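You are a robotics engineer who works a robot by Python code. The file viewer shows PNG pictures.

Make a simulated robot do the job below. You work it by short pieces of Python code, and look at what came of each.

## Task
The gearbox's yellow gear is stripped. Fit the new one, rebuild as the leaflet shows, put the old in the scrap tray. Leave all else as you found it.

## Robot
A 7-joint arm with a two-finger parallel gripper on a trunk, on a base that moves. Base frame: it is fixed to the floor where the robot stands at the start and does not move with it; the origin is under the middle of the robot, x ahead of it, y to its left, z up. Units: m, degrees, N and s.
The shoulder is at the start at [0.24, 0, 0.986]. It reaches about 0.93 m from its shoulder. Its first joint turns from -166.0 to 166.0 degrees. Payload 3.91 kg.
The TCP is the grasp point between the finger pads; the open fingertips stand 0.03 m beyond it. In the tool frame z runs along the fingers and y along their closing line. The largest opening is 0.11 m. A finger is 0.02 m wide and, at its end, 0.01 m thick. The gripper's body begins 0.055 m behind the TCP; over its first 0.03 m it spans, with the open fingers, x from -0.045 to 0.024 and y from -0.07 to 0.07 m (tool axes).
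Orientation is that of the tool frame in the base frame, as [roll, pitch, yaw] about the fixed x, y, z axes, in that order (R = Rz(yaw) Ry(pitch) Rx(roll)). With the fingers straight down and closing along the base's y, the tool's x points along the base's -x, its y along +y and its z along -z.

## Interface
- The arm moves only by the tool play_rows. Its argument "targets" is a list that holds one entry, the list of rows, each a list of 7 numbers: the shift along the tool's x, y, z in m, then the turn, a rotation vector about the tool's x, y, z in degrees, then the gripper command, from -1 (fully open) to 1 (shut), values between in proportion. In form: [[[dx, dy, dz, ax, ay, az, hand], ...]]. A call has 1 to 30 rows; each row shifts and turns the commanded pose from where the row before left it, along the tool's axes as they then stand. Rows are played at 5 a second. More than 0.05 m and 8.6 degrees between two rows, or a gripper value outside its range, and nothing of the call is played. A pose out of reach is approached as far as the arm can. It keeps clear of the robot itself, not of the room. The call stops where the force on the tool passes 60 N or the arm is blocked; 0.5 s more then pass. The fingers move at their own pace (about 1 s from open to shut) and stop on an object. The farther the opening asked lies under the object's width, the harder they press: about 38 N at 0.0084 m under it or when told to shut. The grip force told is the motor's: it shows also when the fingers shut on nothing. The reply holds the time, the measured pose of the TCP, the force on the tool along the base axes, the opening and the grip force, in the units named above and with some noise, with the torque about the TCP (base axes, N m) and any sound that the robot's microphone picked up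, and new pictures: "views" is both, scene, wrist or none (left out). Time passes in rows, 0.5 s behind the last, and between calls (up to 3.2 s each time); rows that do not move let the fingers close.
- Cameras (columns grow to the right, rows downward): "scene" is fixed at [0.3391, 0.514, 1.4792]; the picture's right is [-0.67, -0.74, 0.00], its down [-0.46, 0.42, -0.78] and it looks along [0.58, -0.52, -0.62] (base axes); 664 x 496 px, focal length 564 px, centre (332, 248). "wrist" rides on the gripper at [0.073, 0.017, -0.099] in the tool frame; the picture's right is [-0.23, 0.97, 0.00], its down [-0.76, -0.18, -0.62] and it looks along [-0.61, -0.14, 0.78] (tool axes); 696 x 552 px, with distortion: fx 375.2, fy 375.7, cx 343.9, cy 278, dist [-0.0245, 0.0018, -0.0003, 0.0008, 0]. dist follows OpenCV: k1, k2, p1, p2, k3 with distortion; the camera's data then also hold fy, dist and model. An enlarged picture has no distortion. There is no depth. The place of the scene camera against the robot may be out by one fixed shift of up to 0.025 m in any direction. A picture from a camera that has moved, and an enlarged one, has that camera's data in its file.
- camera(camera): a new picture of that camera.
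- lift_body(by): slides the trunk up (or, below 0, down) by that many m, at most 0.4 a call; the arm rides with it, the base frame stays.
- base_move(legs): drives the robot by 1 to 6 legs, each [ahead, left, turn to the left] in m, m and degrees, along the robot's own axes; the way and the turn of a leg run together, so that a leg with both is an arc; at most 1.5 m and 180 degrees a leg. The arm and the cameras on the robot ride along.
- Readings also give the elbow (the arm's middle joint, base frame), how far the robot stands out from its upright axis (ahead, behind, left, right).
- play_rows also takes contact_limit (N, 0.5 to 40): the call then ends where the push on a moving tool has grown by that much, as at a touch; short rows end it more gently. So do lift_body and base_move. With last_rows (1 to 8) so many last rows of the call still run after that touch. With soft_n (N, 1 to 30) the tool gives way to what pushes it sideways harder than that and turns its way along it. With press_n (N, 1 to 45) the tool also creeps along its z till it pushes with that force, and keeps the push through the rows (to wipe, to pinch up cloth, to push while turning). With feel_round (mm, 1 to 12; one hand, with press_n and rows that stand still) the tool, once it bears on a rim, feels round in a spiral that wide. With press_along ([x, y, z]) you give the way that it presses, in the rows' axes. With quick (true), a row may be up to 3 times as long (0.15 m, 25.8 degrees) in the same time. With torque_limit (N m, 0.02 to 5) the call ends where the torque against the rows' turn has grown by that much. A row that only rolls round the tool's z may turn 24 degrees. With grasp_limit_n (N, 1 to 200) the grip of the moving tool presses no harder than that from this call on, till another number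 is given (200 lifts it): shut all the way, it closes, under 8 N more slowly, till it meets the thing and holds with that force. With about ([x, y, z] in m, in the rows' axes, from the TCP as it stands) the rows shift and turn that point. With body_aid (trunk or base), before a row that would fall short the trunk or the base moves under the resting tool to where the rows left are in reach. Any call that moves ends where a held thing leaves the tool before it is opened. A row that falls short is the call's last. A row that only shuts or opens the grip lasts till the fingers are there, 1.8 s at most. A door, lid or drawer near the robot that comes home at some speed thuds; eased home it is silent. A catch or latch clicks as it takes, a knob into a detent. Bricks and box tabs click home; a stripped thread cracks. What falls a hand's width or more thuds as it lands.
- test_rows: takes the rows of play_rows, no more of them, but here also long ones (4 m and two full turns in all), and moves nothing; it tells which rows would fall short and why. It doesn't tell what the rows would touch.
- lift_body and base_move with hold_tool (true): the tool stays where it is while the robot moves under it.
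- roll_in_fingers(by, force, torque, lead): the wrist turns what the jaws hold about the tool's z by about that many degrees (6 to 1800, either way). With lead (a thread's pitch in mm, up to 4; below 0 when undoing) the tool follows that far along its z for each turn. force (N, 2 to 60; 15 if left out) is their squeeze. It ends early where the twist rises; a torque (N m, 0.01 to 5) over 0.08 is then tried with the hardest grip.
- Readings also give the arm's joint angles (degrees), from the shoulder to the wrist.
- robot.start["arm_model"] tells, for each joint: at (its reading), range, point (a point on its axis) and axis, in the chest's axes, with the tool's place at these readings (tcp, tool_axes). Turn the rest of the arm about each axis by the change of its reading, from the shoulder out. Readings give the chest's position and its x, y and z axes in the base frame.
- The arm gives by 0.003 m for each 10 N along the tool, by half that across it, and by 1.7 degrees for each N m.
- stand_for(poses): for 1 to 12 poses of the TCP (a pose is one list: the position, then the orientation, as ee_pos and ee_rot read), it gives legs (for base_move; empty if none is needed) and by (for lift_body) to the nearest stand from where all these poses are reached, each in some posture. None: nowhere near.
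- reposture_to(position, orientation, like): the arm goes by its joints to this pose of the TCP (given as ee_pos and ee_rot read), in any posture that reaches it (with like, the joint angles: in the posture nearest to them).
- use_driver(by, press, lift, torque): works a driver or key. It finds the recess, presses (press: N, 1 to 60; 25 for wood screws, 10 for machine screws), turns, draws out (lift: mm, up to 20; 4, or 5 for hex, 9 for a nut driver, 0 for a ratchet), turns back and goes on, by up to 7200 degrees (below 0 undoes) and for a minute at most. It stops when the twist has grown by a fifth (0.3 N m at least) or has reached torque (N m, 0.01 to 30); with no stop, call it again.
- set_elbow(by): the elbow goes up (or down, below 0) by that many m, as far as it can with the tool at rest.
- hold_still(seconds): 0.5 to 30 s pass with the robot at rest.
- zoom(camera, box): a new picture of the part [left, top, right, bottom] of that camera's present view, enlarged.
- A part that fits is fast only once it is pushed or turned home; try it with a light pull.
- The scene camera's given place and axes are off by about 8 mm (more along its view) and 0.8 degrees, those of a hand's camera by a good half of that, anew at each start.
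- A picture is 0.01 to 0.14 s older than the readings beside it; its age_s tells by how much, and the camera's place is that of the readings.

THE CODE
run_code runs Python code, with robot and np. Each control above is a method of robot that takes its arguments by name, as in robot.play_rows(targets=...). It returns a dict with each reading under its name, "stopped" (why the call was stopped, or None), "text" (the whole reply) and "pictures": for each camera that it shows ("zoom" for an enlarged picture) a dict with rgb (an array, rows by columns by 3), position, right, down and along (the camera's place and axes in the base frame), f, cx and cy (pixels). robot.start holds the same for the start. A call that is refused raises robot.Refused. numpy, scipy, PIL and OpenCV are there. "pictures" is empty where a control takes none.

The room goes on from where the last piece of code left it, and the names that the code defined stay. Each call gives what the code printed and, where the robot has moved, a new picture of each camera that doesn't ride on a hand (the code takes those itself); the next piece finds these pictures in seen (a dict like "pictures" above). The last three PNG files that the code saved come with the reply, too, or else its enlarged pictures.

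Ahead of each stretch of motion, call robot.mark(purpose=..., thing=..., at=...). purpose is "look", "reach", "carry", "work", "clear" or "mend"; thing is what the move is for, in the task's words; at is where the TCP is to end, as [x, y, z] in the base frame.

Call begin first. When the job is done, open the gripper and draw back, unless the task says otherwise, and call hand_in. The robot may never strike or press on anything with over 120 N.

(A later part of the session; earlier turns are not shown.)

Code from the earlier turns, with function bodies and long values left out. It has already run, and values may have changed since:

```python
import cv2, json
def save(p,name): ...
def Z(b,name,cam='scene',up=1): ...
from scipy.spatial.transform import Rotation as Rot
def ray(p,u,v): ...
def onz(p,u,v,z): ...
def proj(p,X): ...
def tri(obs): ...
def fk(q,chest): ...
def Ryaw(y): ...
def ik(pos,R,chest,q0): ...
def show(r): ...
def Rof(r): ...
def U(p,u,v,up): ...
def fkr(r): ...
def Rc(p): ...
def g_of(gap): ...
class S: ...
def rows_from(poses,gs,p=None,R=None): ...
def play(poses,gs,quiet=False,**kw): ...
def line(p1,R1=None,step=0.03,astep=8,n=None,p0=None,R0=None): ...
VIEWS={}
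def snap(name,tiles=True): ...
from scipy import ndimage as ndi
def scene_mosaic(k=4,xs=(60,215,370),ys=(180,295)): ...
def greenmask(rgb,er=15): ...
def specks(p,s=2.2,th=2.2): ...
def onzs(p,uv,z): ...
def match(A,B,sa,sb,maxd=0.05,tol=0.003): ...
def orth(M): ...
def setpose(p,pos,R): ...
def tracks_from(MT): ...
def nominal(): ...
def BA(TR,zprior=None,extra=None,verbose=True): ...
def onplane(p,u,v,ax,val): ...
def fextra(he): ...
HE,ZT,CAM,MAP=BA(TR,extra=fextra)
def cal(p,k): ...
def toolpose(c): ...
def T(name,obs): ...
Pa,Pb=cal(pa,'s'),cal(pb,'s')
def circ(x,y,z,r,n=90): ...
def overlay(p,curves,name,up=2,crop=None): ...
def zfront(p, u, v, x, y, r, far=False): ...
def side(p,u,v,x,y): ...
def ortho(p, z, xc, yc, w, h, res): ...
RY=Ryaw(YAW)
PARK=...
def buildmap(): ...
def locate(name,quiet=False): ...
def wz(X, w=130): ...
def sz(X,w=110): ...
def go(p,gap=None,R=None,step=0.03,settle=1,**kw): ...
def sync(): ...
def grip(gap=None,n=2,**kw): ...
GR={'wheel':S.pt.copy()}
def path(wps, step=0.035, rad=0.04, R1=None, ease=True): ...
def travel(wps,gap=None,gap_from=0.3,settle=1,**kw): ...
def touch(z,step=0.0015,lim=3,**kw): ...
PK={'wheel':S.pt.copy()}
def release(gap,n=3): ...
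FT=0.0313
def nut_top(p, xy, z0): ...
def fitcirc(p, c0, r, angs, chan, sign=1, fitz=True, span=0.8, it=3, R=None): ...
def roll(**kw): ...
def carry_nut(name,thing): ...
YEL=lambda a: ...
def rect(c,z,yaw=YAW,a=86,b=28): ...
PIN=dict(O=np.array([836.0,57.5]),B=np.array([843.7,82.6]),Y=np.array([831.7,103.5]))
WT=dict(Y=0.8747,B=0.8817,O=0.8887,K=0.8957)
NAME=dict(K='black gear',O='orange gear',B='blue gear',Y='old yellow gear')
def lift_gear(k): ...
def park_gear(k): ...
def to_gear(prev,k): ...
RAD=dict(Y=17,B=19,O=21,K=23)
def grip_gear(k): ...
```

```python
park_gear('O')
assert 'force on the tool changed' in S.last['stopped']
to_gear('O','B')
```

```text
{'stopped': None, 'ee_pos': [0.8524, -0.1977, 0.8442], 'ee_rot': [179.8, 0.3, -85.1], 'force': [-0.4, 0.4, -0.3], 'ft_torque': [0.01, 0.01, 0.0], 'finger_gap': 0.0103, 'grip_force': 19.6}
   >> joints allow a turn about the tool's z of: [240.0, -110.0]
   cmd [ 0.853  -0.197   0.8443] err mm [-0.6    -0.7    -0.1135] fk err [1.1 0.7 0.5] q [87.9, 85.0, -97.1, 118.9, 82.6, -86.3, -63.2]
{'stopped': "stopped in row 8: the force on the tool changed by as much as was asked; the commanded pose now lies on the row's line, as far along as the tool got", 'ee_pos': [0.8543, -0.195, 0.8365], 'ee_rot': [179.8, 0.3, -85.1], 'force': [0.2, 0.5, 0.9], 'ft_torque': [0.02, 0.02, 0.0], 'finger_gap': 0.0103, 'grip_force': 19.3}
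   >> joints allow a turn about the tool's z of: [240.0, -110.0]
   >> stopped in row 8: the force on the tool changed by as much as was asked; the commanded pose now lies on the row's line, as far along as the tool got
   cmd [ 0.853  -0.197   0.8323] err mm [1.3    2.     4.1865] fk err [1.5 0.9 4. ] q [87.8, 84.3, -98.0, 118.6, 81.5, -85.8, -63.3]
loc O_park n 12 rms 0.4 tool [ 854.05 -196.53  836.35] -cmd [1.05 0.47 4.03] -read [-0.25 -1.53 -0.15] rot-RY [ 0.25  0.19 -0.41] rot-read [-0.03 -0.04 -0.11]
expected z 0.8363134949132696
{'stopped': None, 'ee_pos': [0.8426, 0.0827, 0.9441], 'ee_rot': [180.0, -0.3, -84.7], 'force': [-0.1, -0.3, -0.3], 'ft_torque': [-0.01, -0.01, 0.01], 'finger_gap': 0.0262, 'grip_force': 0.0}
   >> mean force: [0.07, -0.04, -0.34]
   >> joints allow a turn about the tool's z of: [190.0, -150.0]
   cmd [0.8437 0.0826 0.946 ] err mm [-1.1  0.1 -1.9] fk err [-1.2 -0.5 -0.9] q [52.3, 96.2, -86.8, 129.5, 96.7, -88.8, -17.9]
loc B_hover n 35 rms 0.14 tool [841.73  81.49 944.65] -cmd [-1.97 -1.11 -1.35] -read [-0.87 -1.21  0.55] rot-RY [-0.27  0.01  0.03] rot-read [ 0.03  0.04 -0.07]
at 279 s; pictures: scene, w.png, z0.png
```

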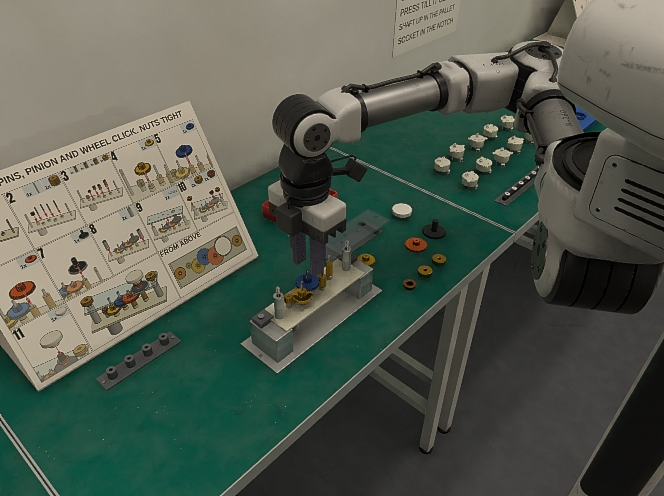

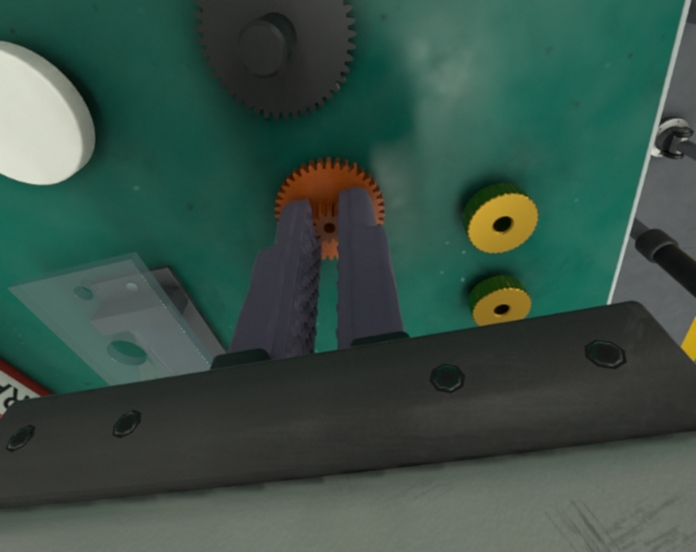

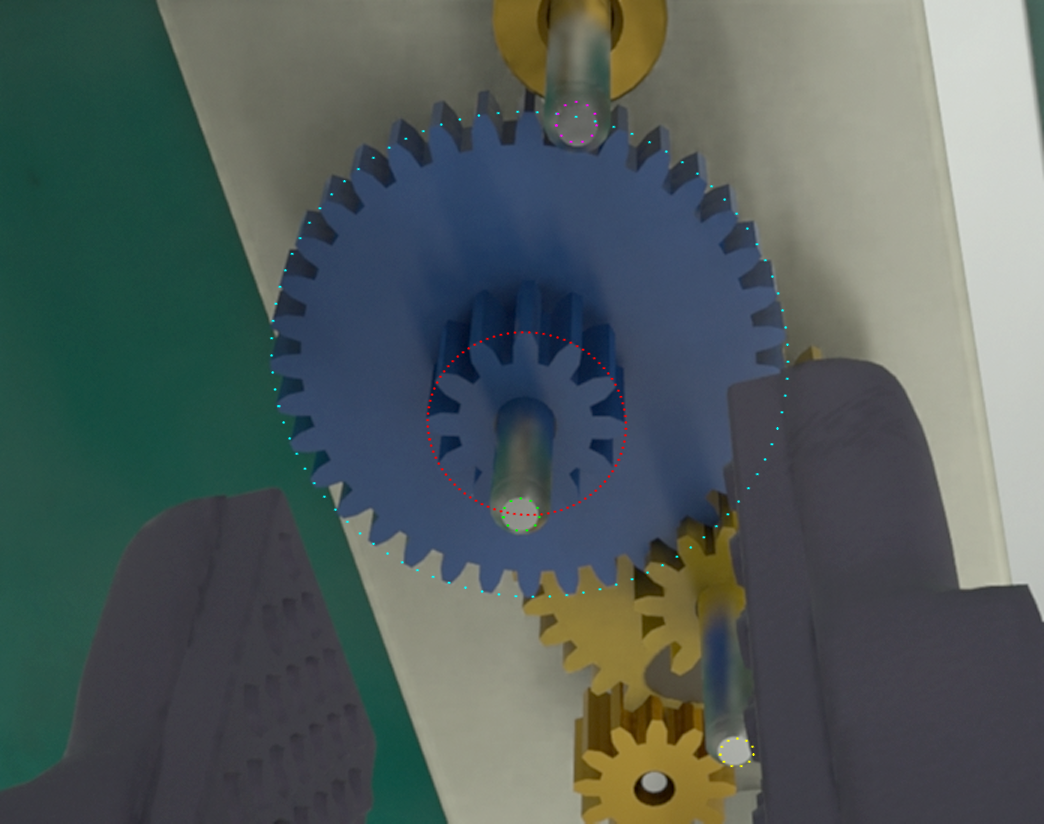

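```python
PIN['B']=np.array([843.75,82.6]);PIN['Y']=np.array([831.8,103.5])
grip_gear('B');r=lift_gear('B')
```

```text
{'stopped': None, 'ee_pos': [0.8427, 0.0841, 0.913], 'ee_rot': [180.0, -0.3, -84.7], 'force': [0.5, 0.6, -0.5], 'ft_torque': [-0.01, 0.0, 0.0], 'finger_gap': 0.0262, 'grip_force': 0.1}
   >> joints allow a turn about the tool's z of: [190.0, -150.0]
   cmd [0.8438 0.0826 0.914 ] err mm [-1.05  1.5  -1.  ] fk err [0.3 1.1 0.1] q [51.7, 93.8, -91.0, 129.4, 92.3, -87.1, -17.6]
{'stopped': None, 'ee_pos': [0.8427, 0.084, 0.9127], 'ee_rot': [180.0, -0.3, -84.7], 'force': [0.0, 0.4, -0.2], 'ft_torque': [0.0, -0.04, -0.01], 'finger_gap': 0.0104, 'grip_force': 19.5}
   >> mean force: [0.14, -0.09, 0.02]
   >> joints allow a turn about the tool's z of: [190.0, -150.0]
   cmd [0.8438 0.0826 0.914 ] err mm [-1.05  1.4  -1.3 ] fk err [0.7 1.  0. ] q [51.7, 93.8, -91.0, 129.4, 92.2, -87.1, -17.5]
loc B_grip n 32 rms 0.24 tool [843.5   83.14 913.9 ] -cmd [-0.25  0.54 -0.1 ] -read [ 0.8  -0.86  1.2 ] rot-RY [-0.26 -0.02  0.07] rot-read [ 0.04  0.   -0.03]
{'stopped': None, 'ee_pos': [0.8446, 0.085, 0.9638], 'ee_rot': [180.0, -0.3, -84.7], 'force': [0.5, 0.1, 0.4], 'ft_torque': [-0.02, 0.0, 0.0], 'finger_gap': 0.0104, 'grip_force': 18.9}
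   >> joints allow a turn about the tool's z of: [190.0, -150.0]
   cmd [0.8435 0.0831 0.9642] err mm [ 1.0954  1.8625 -0.4029] fk err [1.2 0.8 0.4] q [51.9, 97.2, -84.0, 128.6, 99.2, -90.5, -18.1]
loc B_up n 41 rms 0.21 tool [843.97  83.33 964.05] -cmd [ 0.47  0.19 -0.15] -read [-0.63 -1.67  0.25] rot-RY [-0.3  -0.08  0.07] rot-read [-0.   -0.06 -0.03]
at 284 s; pictures: scene, z0.png, z1.png
```

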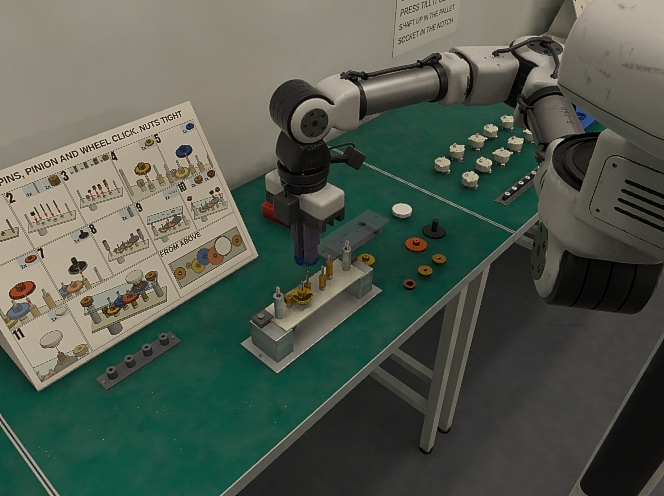

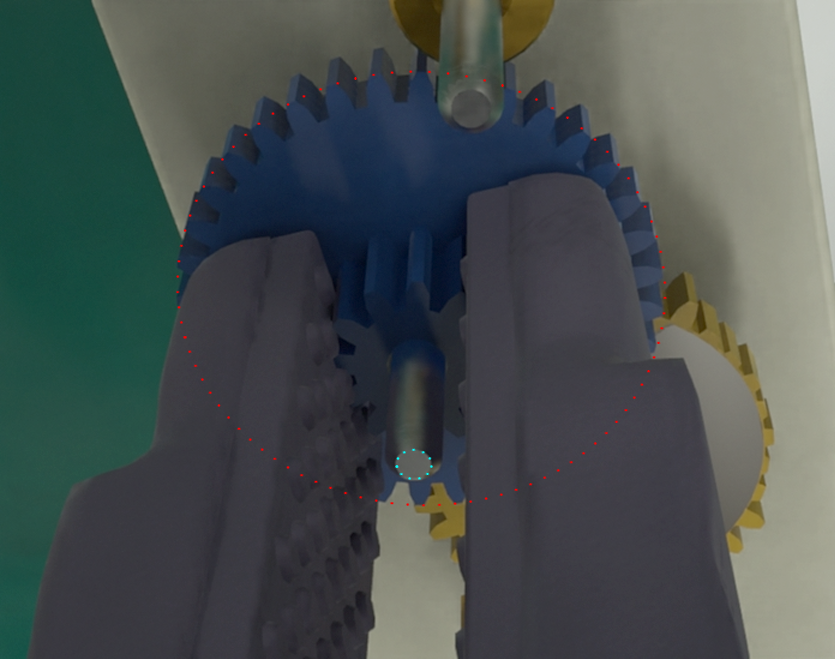

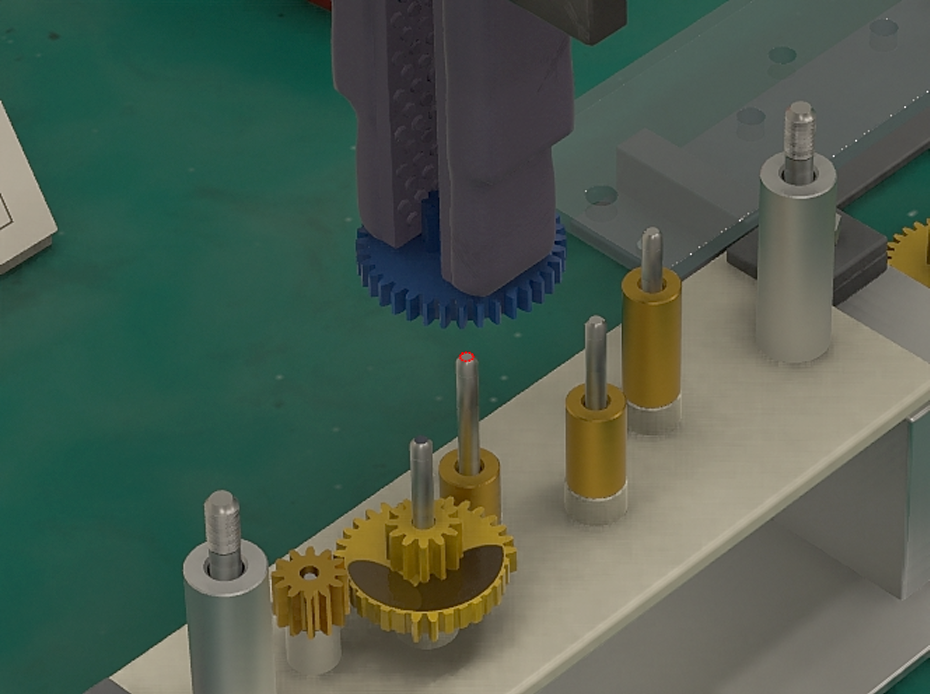

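```python
park_gear('B')
assert 'force on the tool changed' in S.last['stopped']
to_gear('B','Y')
```

```text
{'stopped': None, 'ee_pos': [0.7963, -0.2409, 0.8429], 'ee_rot': [-180.0, 0.0, -84.7], 'force': [-0.3, -0.3, 0.0], 'ft_torque': [0.01, 0.0, -0.01], 'finger_gap': 0.0104, 'grip_force': 19.0}
   >> joints allow a turn about the tool's z of: [250.0, -100.0]
   cmd [ 0.796 -0.243  0.844] err mm [ 0.3   2.1  -1.06] fk err [-1.7  1.  -0.9] q [100.3, 82.6, -96.7, 123.8, 80.1, -88.5, -71.2]
{'stopped': "stopped in row 7: the force on the tool changed by as much as was asked; the commanded pose now lies on the row's line, as far along as the tool got", 'ee_pos': [0.7968, -0.2417, 0.8354], 'ee_rot': [-180.0, -0.1, -84.7], 'force': [-0.1, 0.5, -0.9], 'ft_torque': [0.02, -0.02, 0.02], 'finger_gap': 0.0104, 'grip_force': 18.8}
   >> joints allow a turn about the tool's z of: [250.0, -100.0]
   >> stopped in row 7: the force on the tool changed by as much as was asked; the commanded pose now lies on the row's line, as far along as the tool got
   cmd [ 0.796 -0.243  0.832] err mm [0.8  1.3  3.44] fk err [-1.6  0.9  4.4] q [100.3, 82.1, -97.5, 123.6, 79.2, -88.1, -71.2]
loc B_park n 11 rms 0.94 tool [ 796.83 -241.33  836.07] -cmd [0.83 1.67 4.11] -read [0.03 0.37 0.67] rot-RY [-0.23 -0.07  0.03] rot-read [-0.13 -0.06 -0.07]
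expected z 0.8359600047892989
{'stopped': None, 'ee_pos': [0.8302, 0.1042, 0.9462], 'ee_rot': [180.0, 0.4, -84.7], 'force': [0.2, 0.2, 0.5], 'ft_torque': [-0.01, -0.01, -0.01], 'finger_gap': 0.0264, 'grip_force': 0.1}
   >> mean force: [0.22, 0.2, 0.06]
   >> joints allow a turn about the tool's z of: [190.0, -150.0]
   cmd [0.8318 0.1035 0.946 ] err mm [-1.6  0.7  0.2] fk err [-3.  -1.7  1.1] q [49.6, 95.4, -85.8, 130.6, 96.9, -89.3, -13.9]
loc Y_hover n 28 rms 0.24 tool [830.18 102.44 946.92] -cmd [-1.62 -1.06  0.92] -read [-0.02 -1.76  0.72] rot-RY [ 0.39 -0.01 -0.  ] rot-read [-0.   -0.04 -0.1 ]
at 294 s; pictures: scene, w.png, z0.png
```

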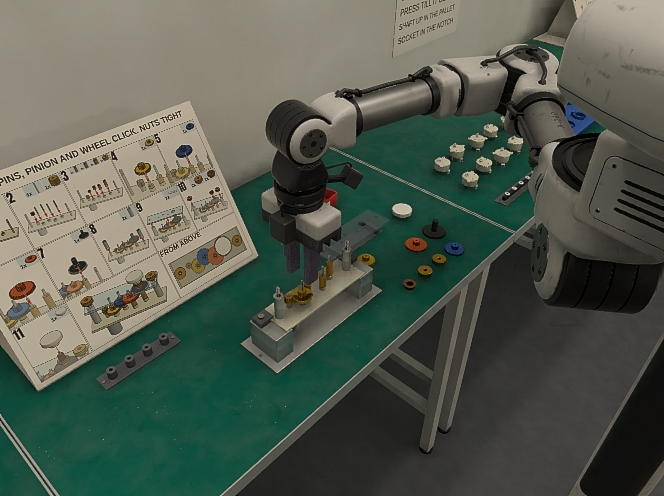

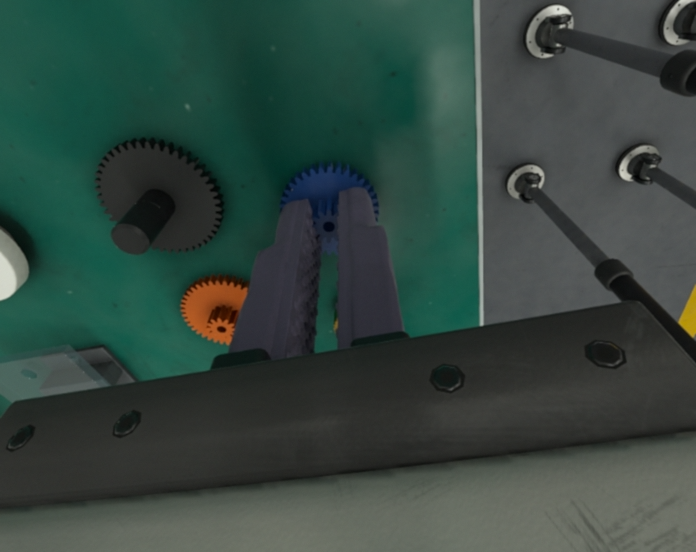

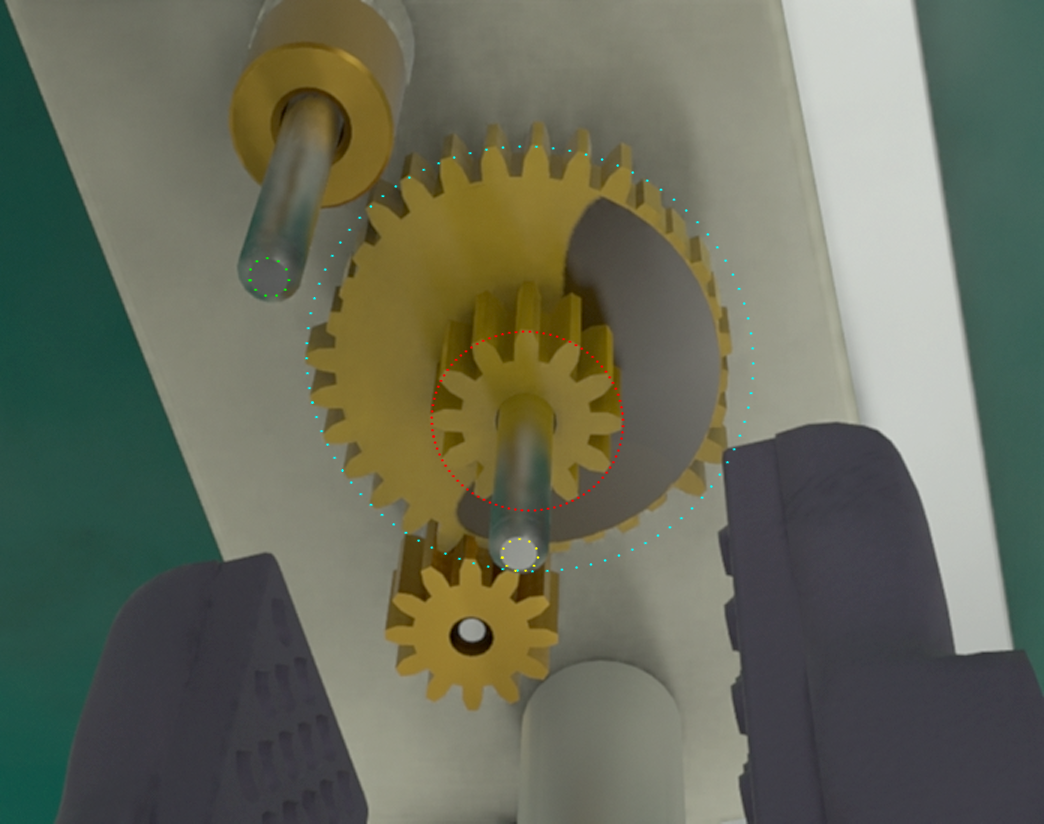

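```python
PIN['Y']=np.array([831.85,103.5])
grip_gear('Y');r=lift_gear('Y')
```

```text
{'stopped': None, 'ee_pos': [0.8315, 0.1039, 0.9073], 'ee_rot': [179.9, -0.2, -84.7], 'force': [0.2, -0.3, 0.7], 'ft_torque': [0.02, -0.01, 0.01], 'finger_gap': 0.0264, 'grip_force': 0.0}
   >> joints allow a turn about the tool's z of: [180.0, -150.0]
   cmd [0.8318 0.1035 0.907 ] err mm [-0.35  0.4   0.3 ] fk err [-2.1 -0.9  0.4] q [48.7, 93.4, -91.8, 130.6, 91.4, -86.8, -13.4]
{'stopped': None, 'ee_pos': [0.8313, 0.1039, 0.9074], 'ee_rot': [180.0, -0.2, -84.7], 'force': [0.0, 0.0, 1.4], 'ft_torque': [-0.01, 0.02, -0.02], 'finger_gap': 0.0103, 'grip_force': 20.0}
   >> mean force: [0.18, 0.04, 0.3]
   >> joints allow a turn about the tool's z of: [180.0, -150.0]
   cmd [0.8318 0.1035 0.907 ] err mm [-0.55  0.4   0.4 ] fk err [-2.2 -0.9  0.4] q [48.7, 93.4, -91.8, 130.6, 91.4, -86.8, -13.3]
loc Y_grip n 31 rms 0.26 tool [831.53 103.21 907.46] -cmd [-0.32 -0.29  0.46] -read [ 0.23 -0.69  0.06] rot-RY [-0.32  0.01  0.02] rot-read [-0.12  0.03 -0.08]
{'stopped': None, 'ee_pos': [0.8306, 0.1047, 0.9643], 'ee_rot': [180.0, -0.2, -84.7], 'force': [-0.1, 0.2, 0.4], 'ft_torque': [-0.01, 0.01, 0.03], 'finger_gap': 0.0103, 'grip_force': 18.6}
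   >> joints allow a turn about the tool's z of: [190.0, -160.0]
   cmd [0.8315 0.1032 0.9648] err mm [-0.9347  1.485  -0.4554] fk err [-1.5  0.5  0.6] q [48.9, 97.2, -83.6, 129.7, 99.6, -90.6, -14.0]
loc Y_up n 33 rms 0.26 tool [832.12 103.67 964.24] -cmd [ 0.59  0.45 -0.52] -read [ 1.52 -1.03 -0.06] rot-RY [-0.32  0.    0.  ] rot-read [-0.12  0.02 -0.1 ]
at 299 s; pictures: scene, z0.png, z1.png
```

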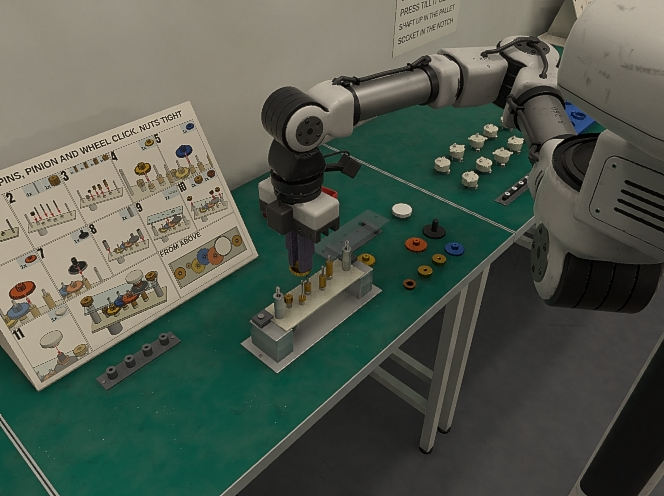

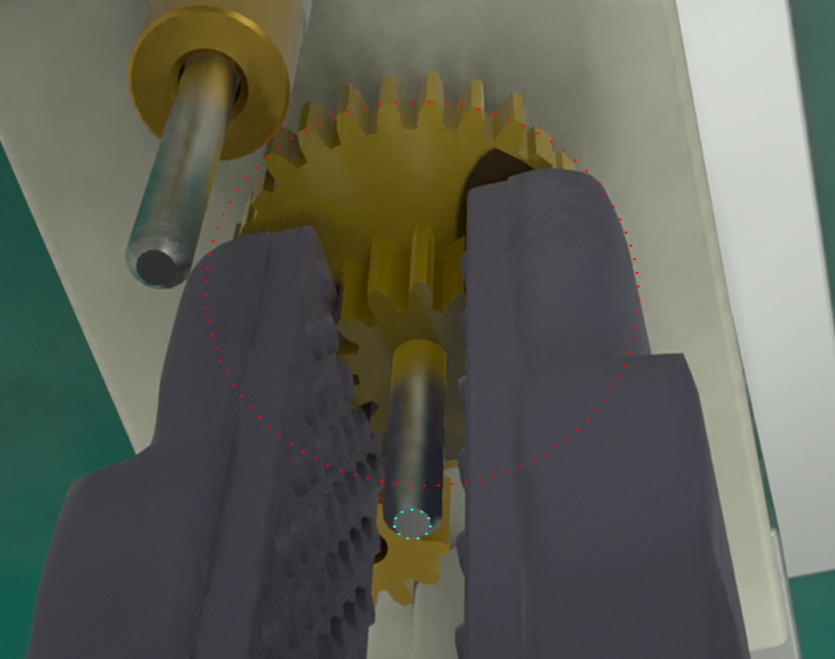

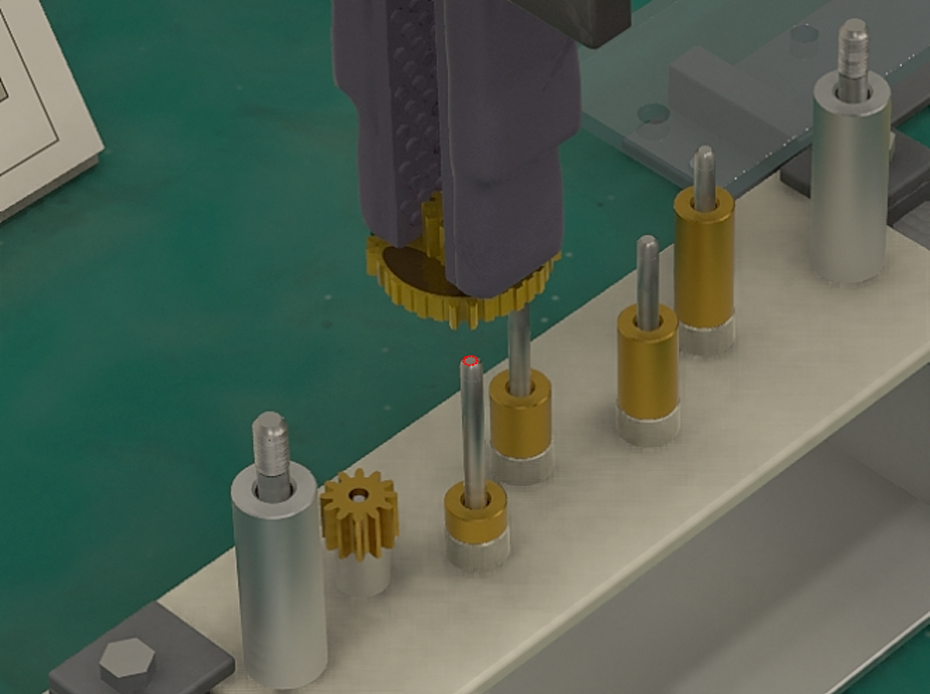

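```python
park_gear('Y')
assert 'force on the tool changed' in S.last['stopped']
NG=np.array([884.7,-91.3])
p=wz([*NG/1000,0.806],150);overlay(p,[circ(*NG,ZT*1000+14,7),circ(*NG,ZT*1000+5,17),circ(*NG,ZT*1000+14,2.1,20)],'z0.png',1.2)
p=sz([*NG/1000,0.806]);overlay(p,[circ(*NG,ZT*1000+14,7),circ(*NG,ZT*1000+5,17)],'z1.png',1.2)
```

```text
{'stopped': None, 'ee_pos': [0.8493, -0.1415, 0.8438], 'ee_rot': [180.0, -0.2, -84.7], 'force': [0.2, -0.3, -0.4], 'ft_torque': [-0.02, -0.01, 0.01], 'finger_gap': 0.0103, 'grip_force': 19.1}
   >> joints allow a turn about the tool's z of: [230.0, -110.0]
   cmd [ 0.848  -0.142   0.8445] err mm [ 1.3     0.5    -0.7125] fk err [-0.5 -0.5 -0. ] q [83.8, 84.1, -97.4, 124.3, 80.8, -87.4, -54.0]
{'stopped': "stopped in row 7: the force on the tool changed by as much as was asked; the commanded pose now lies on the row's line, as far along as the tool got", 'ee_pos': [0.8494, -0.1419, 0.8357], 'ee_rot': [179.9, -0.2, -84.7], 'force': [0.5, 0.9, 0.2], 'ft_torque': [0.02, -0.01, -0.03], 'finger_gap': 0.0103, 'grip_force': 19.2}
   >> joints allow a turn about the tool's z of: [230.0, -120.0]
   >> stopped in row 7: the force on the tool changed by as much as was asked; the commanded pose now lies on the row's line, as far along as the tool got
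   cmd [ 0.848  -0.142   0.8325] err mm [1.4    0.1    3.1875] fk err [-0.8  0.1  3.9] q [83.7, 83.5, -98.4, 124.1, 79.7, -87.0, -54.0]
loc Y_park n 23 rms 0.57 tool [ 849.11 -141.33  836.56] -cmd [1.11 0.67 4.04] -read [-0.29  0.57  0.86] rot-RY [-0.4  -0.01  0.01] rot-read [-0.19 -0.09 -0.09]
expected z 0.8365124842978111
at 304 s; pictures: scene, w.png, z0.png, z1.png
```

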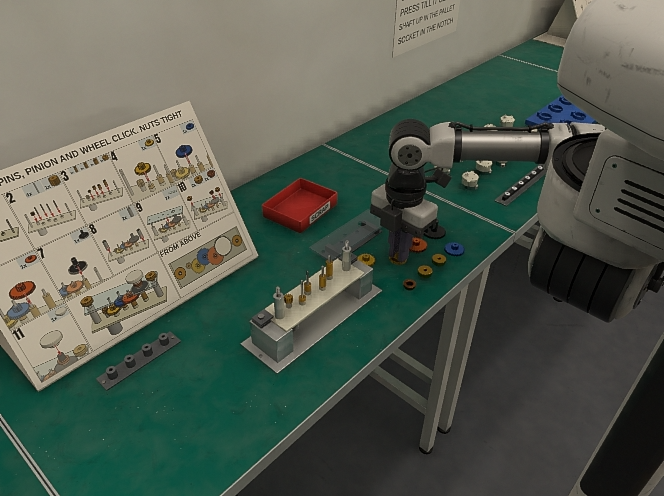

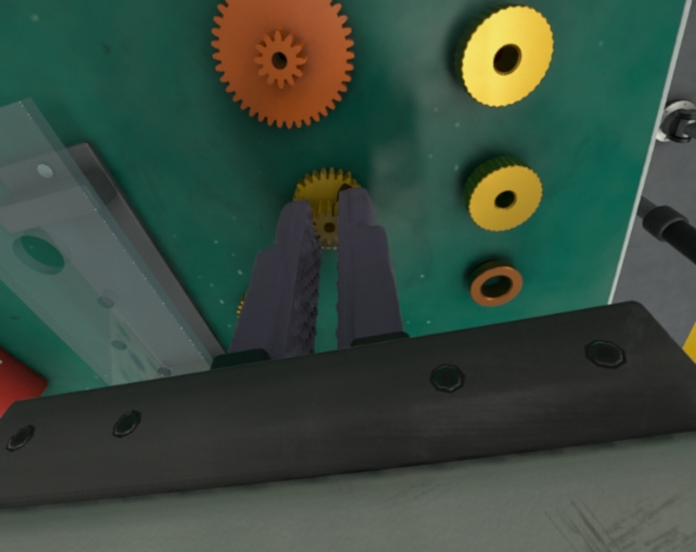

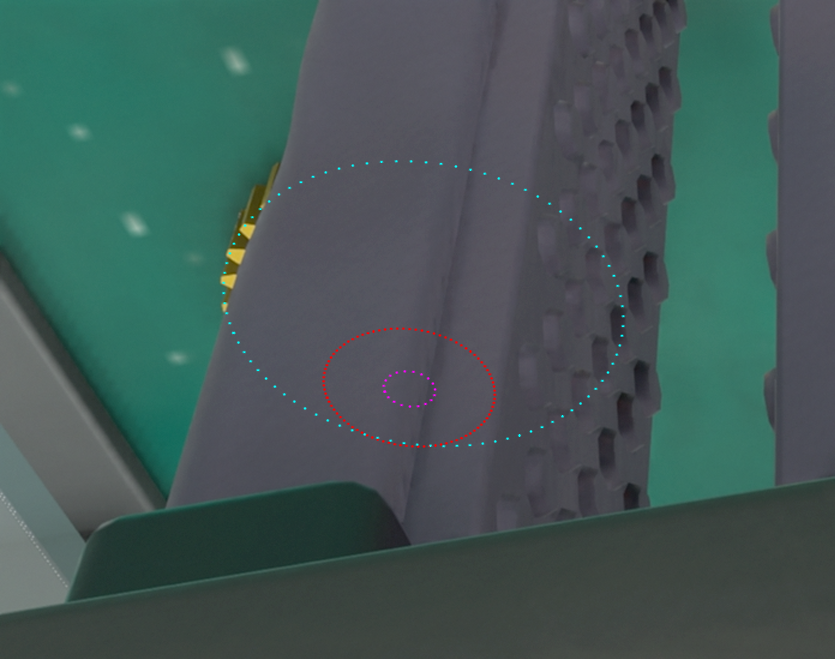

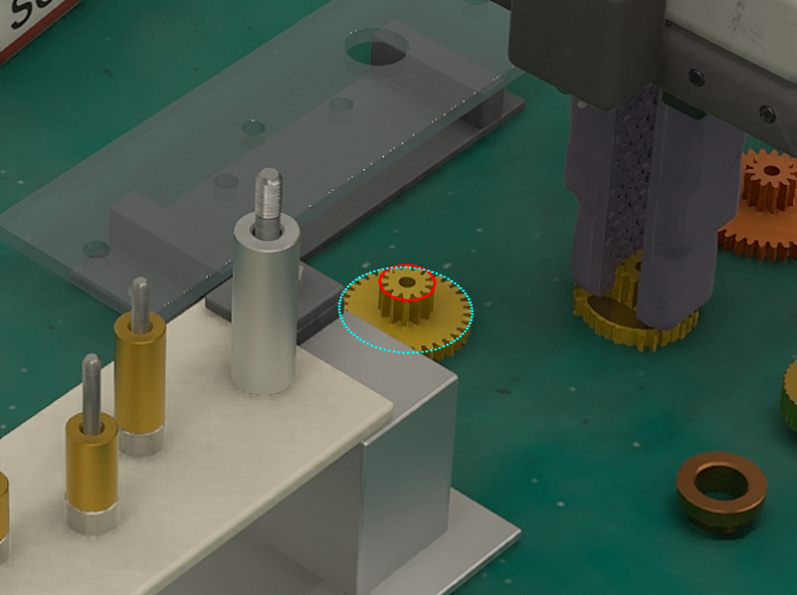

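```python
NT=dict(Y=32,B=36,O=40,K=44,P=12)
def gear_outline(N,ph):
    R=N/2+1;prof=[(R-2.25,-.92),(R-1,-.72),(R-.45,-.52),(R,-.3),(R,.3),(R-.45,.52),(R-1,.72),(R-2.25,.92)]
    return np.array([[r*np.cos(a+w/r),r*np.sin(a+w/r)] for a in np.radians(ph)+np.arange(N)*2*np.pi/N for r,w in prof])
def gear3(N,c,ph,dz=0,R=None):
    o=gear_outline(N,ph);P=np.c_[o,np.full(len(o),dz)]
    if R is not None: P=P@R.T
    return (P+c)/1000
def render(p,N,c,ph,R=None,h=5):
    H,W=p['rgb'].shape[:2];M=np.zeros((2*H,2*W),np.uint8)
    a,b=[np.round(((proj(p,gear3(N,c,ph,dz,R))+.5)*2-.5)*16).astype(np.int32) for dz in (0,-h)]
    cv2.fillPoly(M,[a],255,8,4);cv2.fillPoly(M,[b],255,8,4)
    for i in range(len(a)): cv2.fillConvexPoly(M,np.array([a[i-1],a[i],b[i],b[i-1]]),255,8,4)
    return cv2.resize(M,(W,H),interpolation=cv2.INTER_AREA).astype(np.float32)/255
def fingermask(p,gap,pose=None):
    pt,Rt=(S.pt,S.Rt) if pose is None else pose
    M=np.zeros(p['rgb'].shape[:2],np.uint8)
    for s in (1,-1):
        for th,z1 in ((.0115,.032),(.016,.012)):
            P=np.array([[x,s*(gap/2+y),z] for x in(-.0112,.0112) for y in(-.0008,th) for z in(-.05,z1)])
            cv2.fillConvexPoly(M,cv2.convexHull(np.round(proj(p,P@Rt.T+pt)).astype(np.int32)),1)
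    return M>0
def notgreen(rgb):
    a=cv2.GaussianBlur(rgb.astype(np.float32),(0,0),0.8);return np.clip(((a[...,0]+2)/(a[...,1]+2)-0.55)/0.25,0,1)
def colmask(k,rgb):
    a=cv2.GaussianBlur(rgb.astype(np.float32),(0,0),0.8)+2
    if k=='B': return (a[...,2]/a[...,1]>1.15).astype(np.float32)
    return (a[...,0]/a[...,1]>dict(Y=0.85,O=1.0,K=0.72)[k]).astype(np.float32)
def fitgear(p,k,c0,gap,pose=None):
    N=NT[k];m=colmask(k,p['rgb']);c0=np.array(c0,float)
    ring=(cv2.dilate(render(p,N,c0,0),np.ones((41,41)))>0.5)&(cv2.erode(render(p,N,c0,0),np.ones((41,41)))<0.5)&~fingermask(p,gap,pose)
    best=min((np.abs(render(p,N,c0,ph)-m)[ring].mean(),ph) for ph in np.arange(0,360/N,360/N/10));x=np.array([0,0,best[1]])
    for sg in (5,2):
        mb=cv2.GaussianBlur(m,(0,0),sg)
        f=lambda x:(cv2.GaussianBlur(render(p,N,c0+[x[0],x[1],0],x[2]),(0,0),sg)-mb)[ring][::3]
        for it in range(5):
            J=np.stack([(f(x+e)-f(x-e))/(2*np.linalg.norm(e)) for e in np.diag([.08,.08,.25])],1);x=x-np.linalg.lstsq(J,f(x),rcond=None)[0]
    return c0+[x[0],x[1],0],x[2]%(360/N),float(np.abs(f(x)).mean())
sync()
robot.mark(purpose='clear',thing='old yellow gear',at=[*S.p[:2],0.86])
release(0.024,1)
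ZG=ZT+0.005+FT+0.001
robot.mark(purpose='reach',thing='new yellow gear',at=[*NG/1000,ZG])
r=travel([[*S.p[:2],0.872],[*NG/1000,0.872],[*NG/1000,0.854]],rad=0.02,settle=2,step=0.018)
d=locate('N_hover')
p=wz([*NG/1000,0.806],160);c,ph,e=fitgear(p,'Y',[*NG,ZT*1000+5],r['finger_gap']);print(c,ph,e)
overlay(p,[gear3(32,c,ph),circ(*c[:2],ZT*1000+14,7),circ(*c[:2],ZT*1000+14,2.1,20)],'z0.png',1.4)
```

```text
{'stopped': None, 'ee_pos': [0.8844, -0.0921, 0.853], 'ee_rot': [-180.0, 0.2, -84.7], 'force': [-0.4, 0.1, -0.3], 'ft_torque': [0.02, 0.02, 0.0], 'finger_gap': 0.0243, 'grip_force': 0.1}
   >> mean force: [0.2, 0.07, -0.28]
   >> joints allow a turn about the tool's z of: [220.0, -120.0]
   cmd [ 0.8847 -0.0913  0.854 ] err mm [-0.3 -0.8 -1. ] fk err [-2.4 -0.7  0. ] q [74.0, 84.0, -95.2, 120.9, 82.5, -88.4, -47.9]
loc N_hover n 39 rms 0.37 tool [883.56 -91.51 853.61] -cmd [-1.14 -0.21 -0.39] -read [-0.84  0.59  0.61] rot-RY [0.29 0.04 0.04] rot-read [ 0.09  0.02 -0.06]
[884.9058 -91.3268 803.7571] 0.8631340310514831 0.029823187738656998
at 307 s; pictures: scene, z0.png
```

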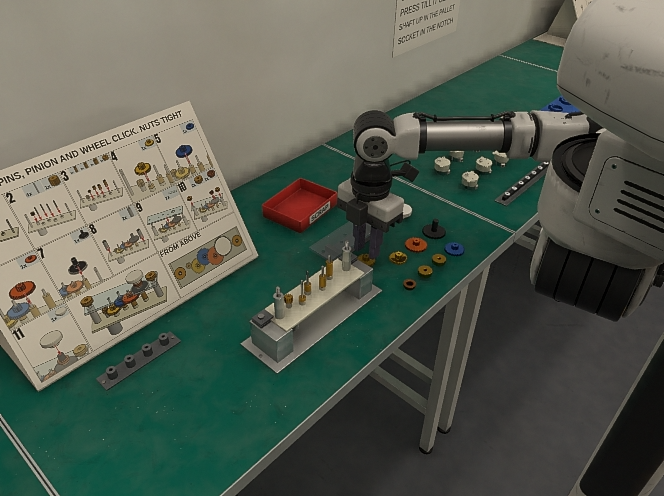

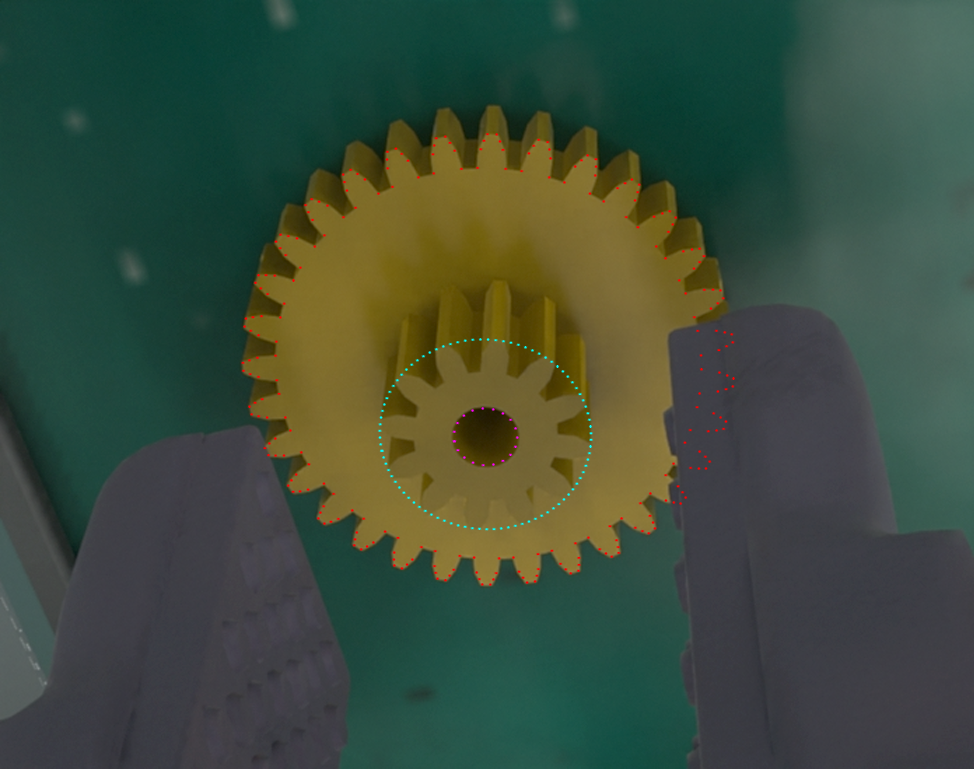

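```python
def pinphase(p,c,z):
    # tooth phase of a 12-tooth pinion from its top face
    a=p['rgb'].astype(np.float32);t=np.radians(np.arange(0,360,1.0))
    smp=lambda r:np.stack([ndi.map_coordinates(a[...,i],proj(p,np.c_[c[0]+r*np.cos(t),c[1]+r*np.sin(t),np.full(360,z)]/1000)[:,::-1].T,order=1) for i in range(3)],1)
    dlt=np.minimum(np.linalg.norm(smp(6.1)-smp(4.0),axis=1),12)
    zc=(-dlt*np.exp(12j*t)).mean();return (np.degrees(np.angle(zc))/12)%30,abs(zc)
zp_=VIEWS['Y_hover']['z'];XP=T('motor pinion',[U(zp_,471,636,1.5),U(Pa,465,311,1.6)])*1000
PIN['P']=XP[:2];PH={'P':pinphase(zp_,XP,XP[2])[0]};print(PH)
def pick_gear(k,c,name):
    sync()
    r=go([*c[:2]/1000,ZG+(0.0005 if k=='K' else 0)],step=0.010,settle=1)
    r=grip(n=1,grasp_limit_n=20)
    d=locate(name+'_pick');p=wz([*c[:2]/1000,0.806],160 if k=='Y' else 185);d['z']=p
    c,ph,e=fitgear(p,k,[*c[:2],ZT*1000+5],r['finger_gap'])
    S.hand=dict(c=S.Rt.T@(c/1000-S.pt),R=S.Rt.T@Rot.from_euler('z',ph,degrees=True).as_matrix())
    print('fit',c,ph,e,'in hand',S.hand['c']*1000)
    overlay(p,[gear3(NT[k],c,ph),circ(*c[:2],ZT*1000+14,2.1,20)],'z0.png',1.2)
    assert 0.009<r['finger_gap']<0.013
pick_gear('Y',c,'N')
overlay(zp_,[gear3(12,XP,PH['P'])],'z1.png',3,[230,340,400,500])
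```

```text
motor pinion [840.  123.8 877.8] [0.03 0.03]
{'P': np.float64(20.37480832430689)}
{'stopped': None, 'ee_pos': [0.8859, -0.0903, 0.8359], 'ee_rot': [180.0, 0.4, -84.6], 'force': [0.4, 0.6, 0.5], 'ft_torque': [-0.01, -0.01, 0.0], 'finger_gap': 0.0243, 'grip_force': 0.1}
   >> joints allow a turn about the tool's z of: [230.0, -120.0]
   cmd [ 0.8849 -0.0913  0.8361] err mm [ 0.9942  1.0268 -0.1571] fk err [-1.4 -0.5  0.8] q [73.8, 82.7, -97.1, 120.2, 80.4, -87.4, -48.2]
{'stopped': None, 'ee_pos': [0.8845, -0.0903, 0.8365], 'ee_rot': [-180.0, -0.3, -84.5], 'force': [-0.7, -0.6, -0.3], 'ft_torque': [0.0, 0.0, -0.03], 'finger_gap': 0.0096, 'grip_force': 20.0}
   >> mean force: [0.06, -0.11, 0.09]
   >> joints allow a turn about the tool's z of: [230.0, -120.0]
   cmd [ 0.8849 -0.0913  0.8361] err mm [-0.4058  1.0268  0.4429] fk err [-1.8 -1.5  0.5] q [73.7, 82.9, -97.3, 120.4, 79.9, -87.6, -47.8]
loc N_pick n 32 rms 0.7 tool [885.01 -91.46 836.72] -cmd [ 0.11 -0.13  0.66] -read [ 0.51 -1.16  0.22] rot-RY [-0.36 -0.1   0.09] rot-read [-0.06 -0.07 -0.21]
fit [885.3565 -92.3162 803.7571] 0.1148665389733973 0.021656326949596405 in hand [ 0.6752 -0.2266 32.9684]
at 309 s; pictures: scene, z0.png, z1.png
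```

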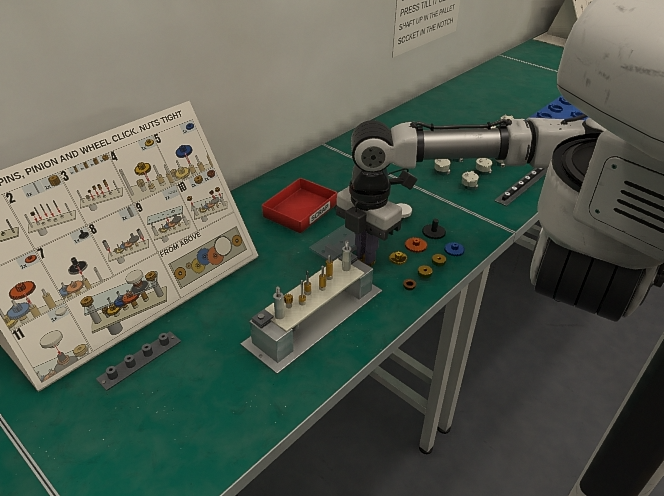

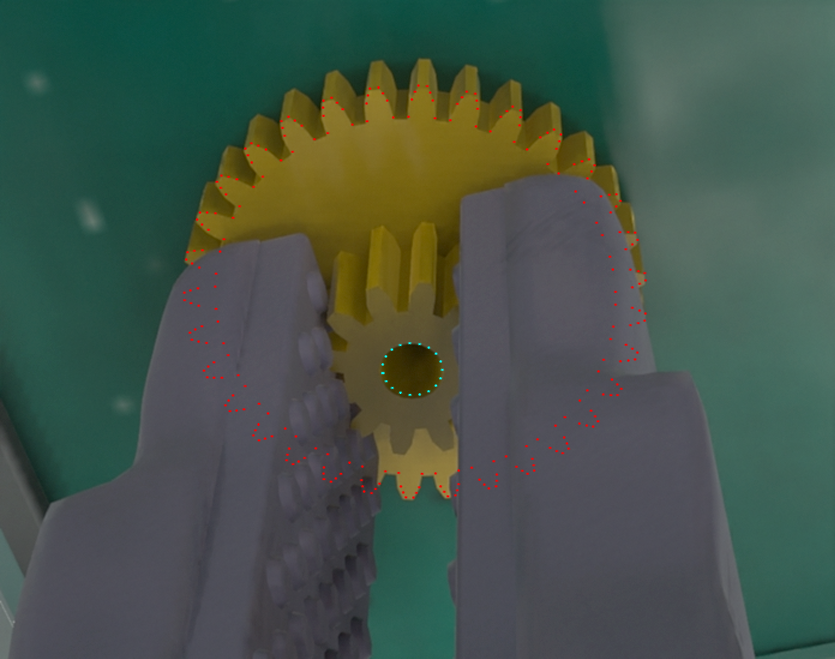

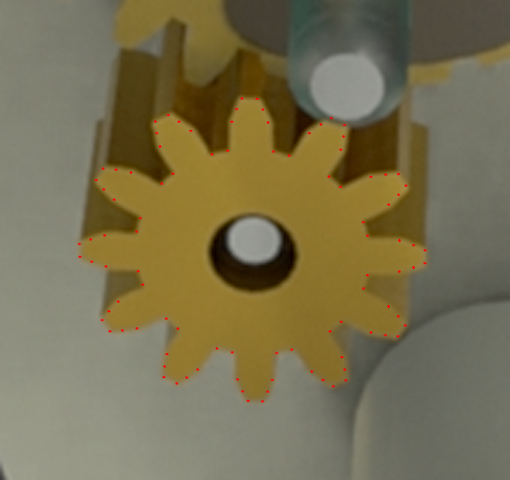

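```python
PREV=dict(Y='P',B='Y',O='B',K='O')
def Rz(a): return Rot.from_euler('z',a,degrees=True).as_matrix()
def gear_target(k):
    j=PREV[k];v=PIN[j]-PIN[k];th=np.degrees(np.arctan2(v[1],v[0]));pit=360/NT[k]
    ap=(PH[j]-(th+180))/30;ph=th+(0.5-ap)*pit
    G=RY@S.hand['R'];cur=np.degrees(np.arctan2(G[1,0],G[0,0]));dl=(ph-cur+pit/2)%pit-pit/2
    print('turn',round(dl,2));return Rz(cur+dl)@S.hand['R'].T
def at(xy,z,R): return np.array([xy[0]/1000,xy[1]/1000,z])-R@S.hand['c']
def held(): 
    G=S.Rt@S.hand['R'];return (S.pt+S.Rt@S.hand['c'])*1000,G
def check_gear(k,name):
    d=locate(name);c,G=held();print('gear at',c,'off',c[:2]-PIN[k],'above seat',c[2]-WT[k]*1000,'tilt',np.degrees(G[:2,2]))
    cv=[gear3(NT[k],c,0,0,G)]+[circ(*PIN[j],903.8,1.2,12) for j in 'YBOK']
    p=wz(c/1000+[0,0,0.003],190);d['z']=p;overlay(p,cv+[circ(*(c+G[:,2]*9),2.1,16)],'z0.png',1.3)
    p=sz(c/1000);d['s']=p;overlay(p,cv,'z1.png',2.2,[150,130,510,420])
def bring_gear(k,thing):
    sync();R=gear_target(k);S.Rg=R;h=at(PIN[k],0.9038+0.005+0.005,R)
    robot.mark(purpose='carry',thing=thing,at=list(at(PIN[k],WT[k],R)))
    r=travel([[*S.p[:2],0.955],[0.85,-0.02,0.985],[*h[:2],0.982],h],rad=0.04,settle=2,step=0.03,R1=R)
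    check_gear(k,k+'_over')
bring_gear('Y','new yellow gear')
```

```text
turn 1.46
{'stopped': None, 'ee_pos': [0.831, 0.1055, 0.9484], 'ee_rot': [179.8, -0.2, -83.7], 'force': [0.3, 0.2, -0.4], 'ft_torque': [0.01, 0.01, 0.02], 'finger_gap': 0.0096, 'grip_force': 19.8}
   >> mean force: [-0.38, 0.46, -0.43]
   >> joints allow a turn about the tool's z of: [190.0, -150.0]
   cmd [0.8315 0.1043 0.9468] err mm [-0.4846  1.1516  1.6368] fk err [2.1 0.6 1.2] q [48.7, 94.0, -85.1, 130.0, 96.2, -91.3, -14.6]
loc Y_over n 33 rms 0.32 tool [832.24 104.15 947.99] -cmd [ 0.76 -0.2   1.23] -read [ 1.24 -1.35 -0.41] rot-RY [-0.13  0.08  1.06] rot-read [ 0.09 -0.09 -0.04]
gear at [832.4961 103.429  915.0251] off [ 0.6461 -0.071 ] above seat 40.32513446333303 tilt [ 0.1876 -0.2261]
at 313 s; pictures: scene, z0.png, z1.png
```

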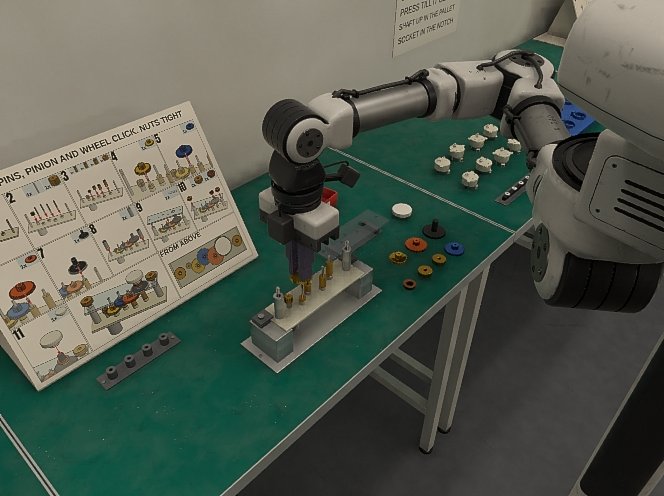

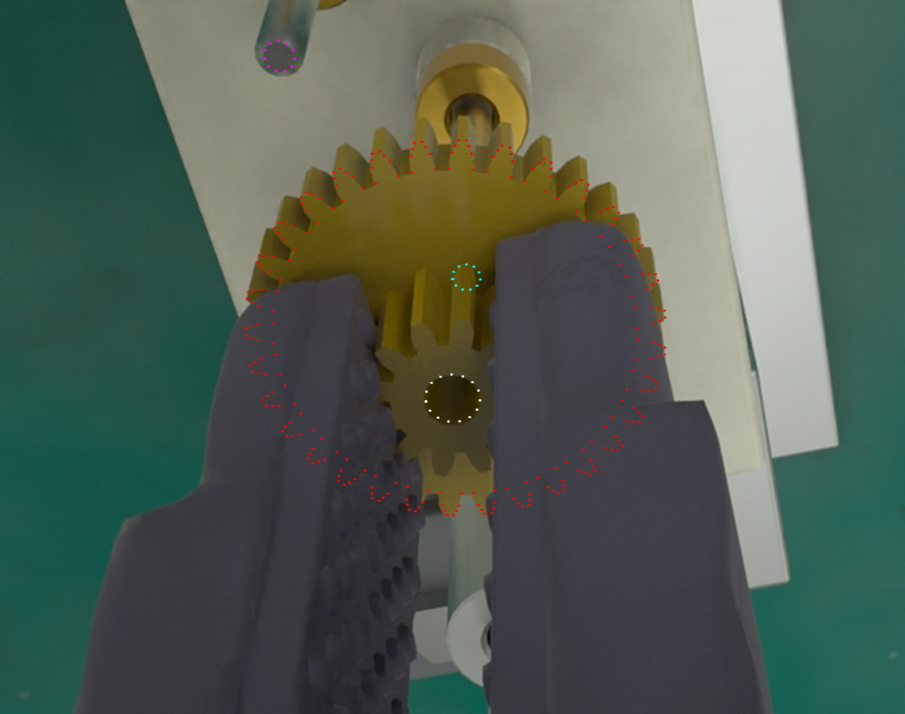

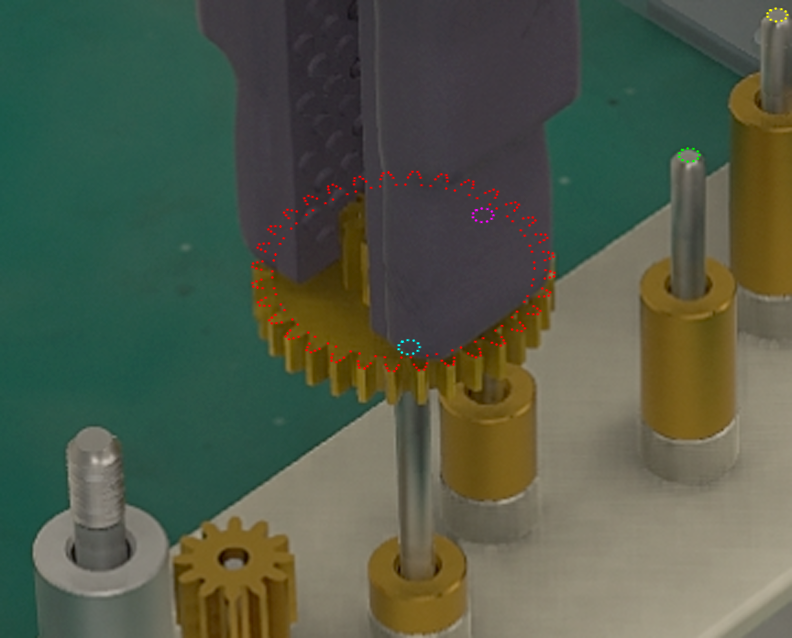

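```python
def slide_on(k,lim=4):
    sync();R=S.R
    ps=line(at(PIN[k],0.9038+0.005+0.002,R),R,n=2)
    ps+=line(at(PIN[k],0.9038+0.005-0.004,R),R,step=0.002,p0=ps[-1][0])
    ps+=line(at(PIN[k],WT[k]+0.008,R),R,step=0.004,p0=ps[-1][0])
    ps+=line(at(PIN[k],WT[k]-0.0015,R),R,step=0.002,p0=ps[-1][0])
    r=play(ps,[1.0]*len(ps),contact_limit=lim)
    check_gear(k,k+'_on')
slide_on('Y')
```

```text
{'stopped': "stopped in row 16: the force on the tool changed by as much as was asked; the commanded pose now lies on the row's line, as far along as the tool got", 'ee_pos': [0.8321, 0.1041, 0.9073], 'ee_rot': [179.8, -0.2, -83.7], 'force': [0.0, -0.1, 0.1], 'ft_torque': [0.02, -0.03, 0.0], 'finger_gap': 0.0096, 'grip_force': 19.8}
   >> joints allow a turn about the tool's z of: [180.0, -150.0]
   >> stopped in row 16: the force on the tool changed by as much as was asked; the commanded pose now lies on the row's line, as far along as the tool got
   cmd [0.8316 0.1042 0.9062] err mm [ 0.5014 -0.1209  1.1327] fk err [0.5 1.  1.2] q [48.7, 90.8, -90.6, 130.6, 90.3, -89.1, -14.4]
loc Y_on n 31 rms 0.25 tool [831.72 103.78 907.59] -cmd [ 0.13 -0.44  1.43] -read [-0.38 -0.32  0.29] rot-RY [-0.12  0.04  1.06] rot-read [ 0.1  -0.13 -0.04]
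gear at [831.9978 103.066  874.627 ] off [ 0.1478 -0.434 ] above seat -0.07297503000290817 tilt [ 0.1484 -0.238 ]
at 317 s; pictures: scene, z0.png, z1.png
```

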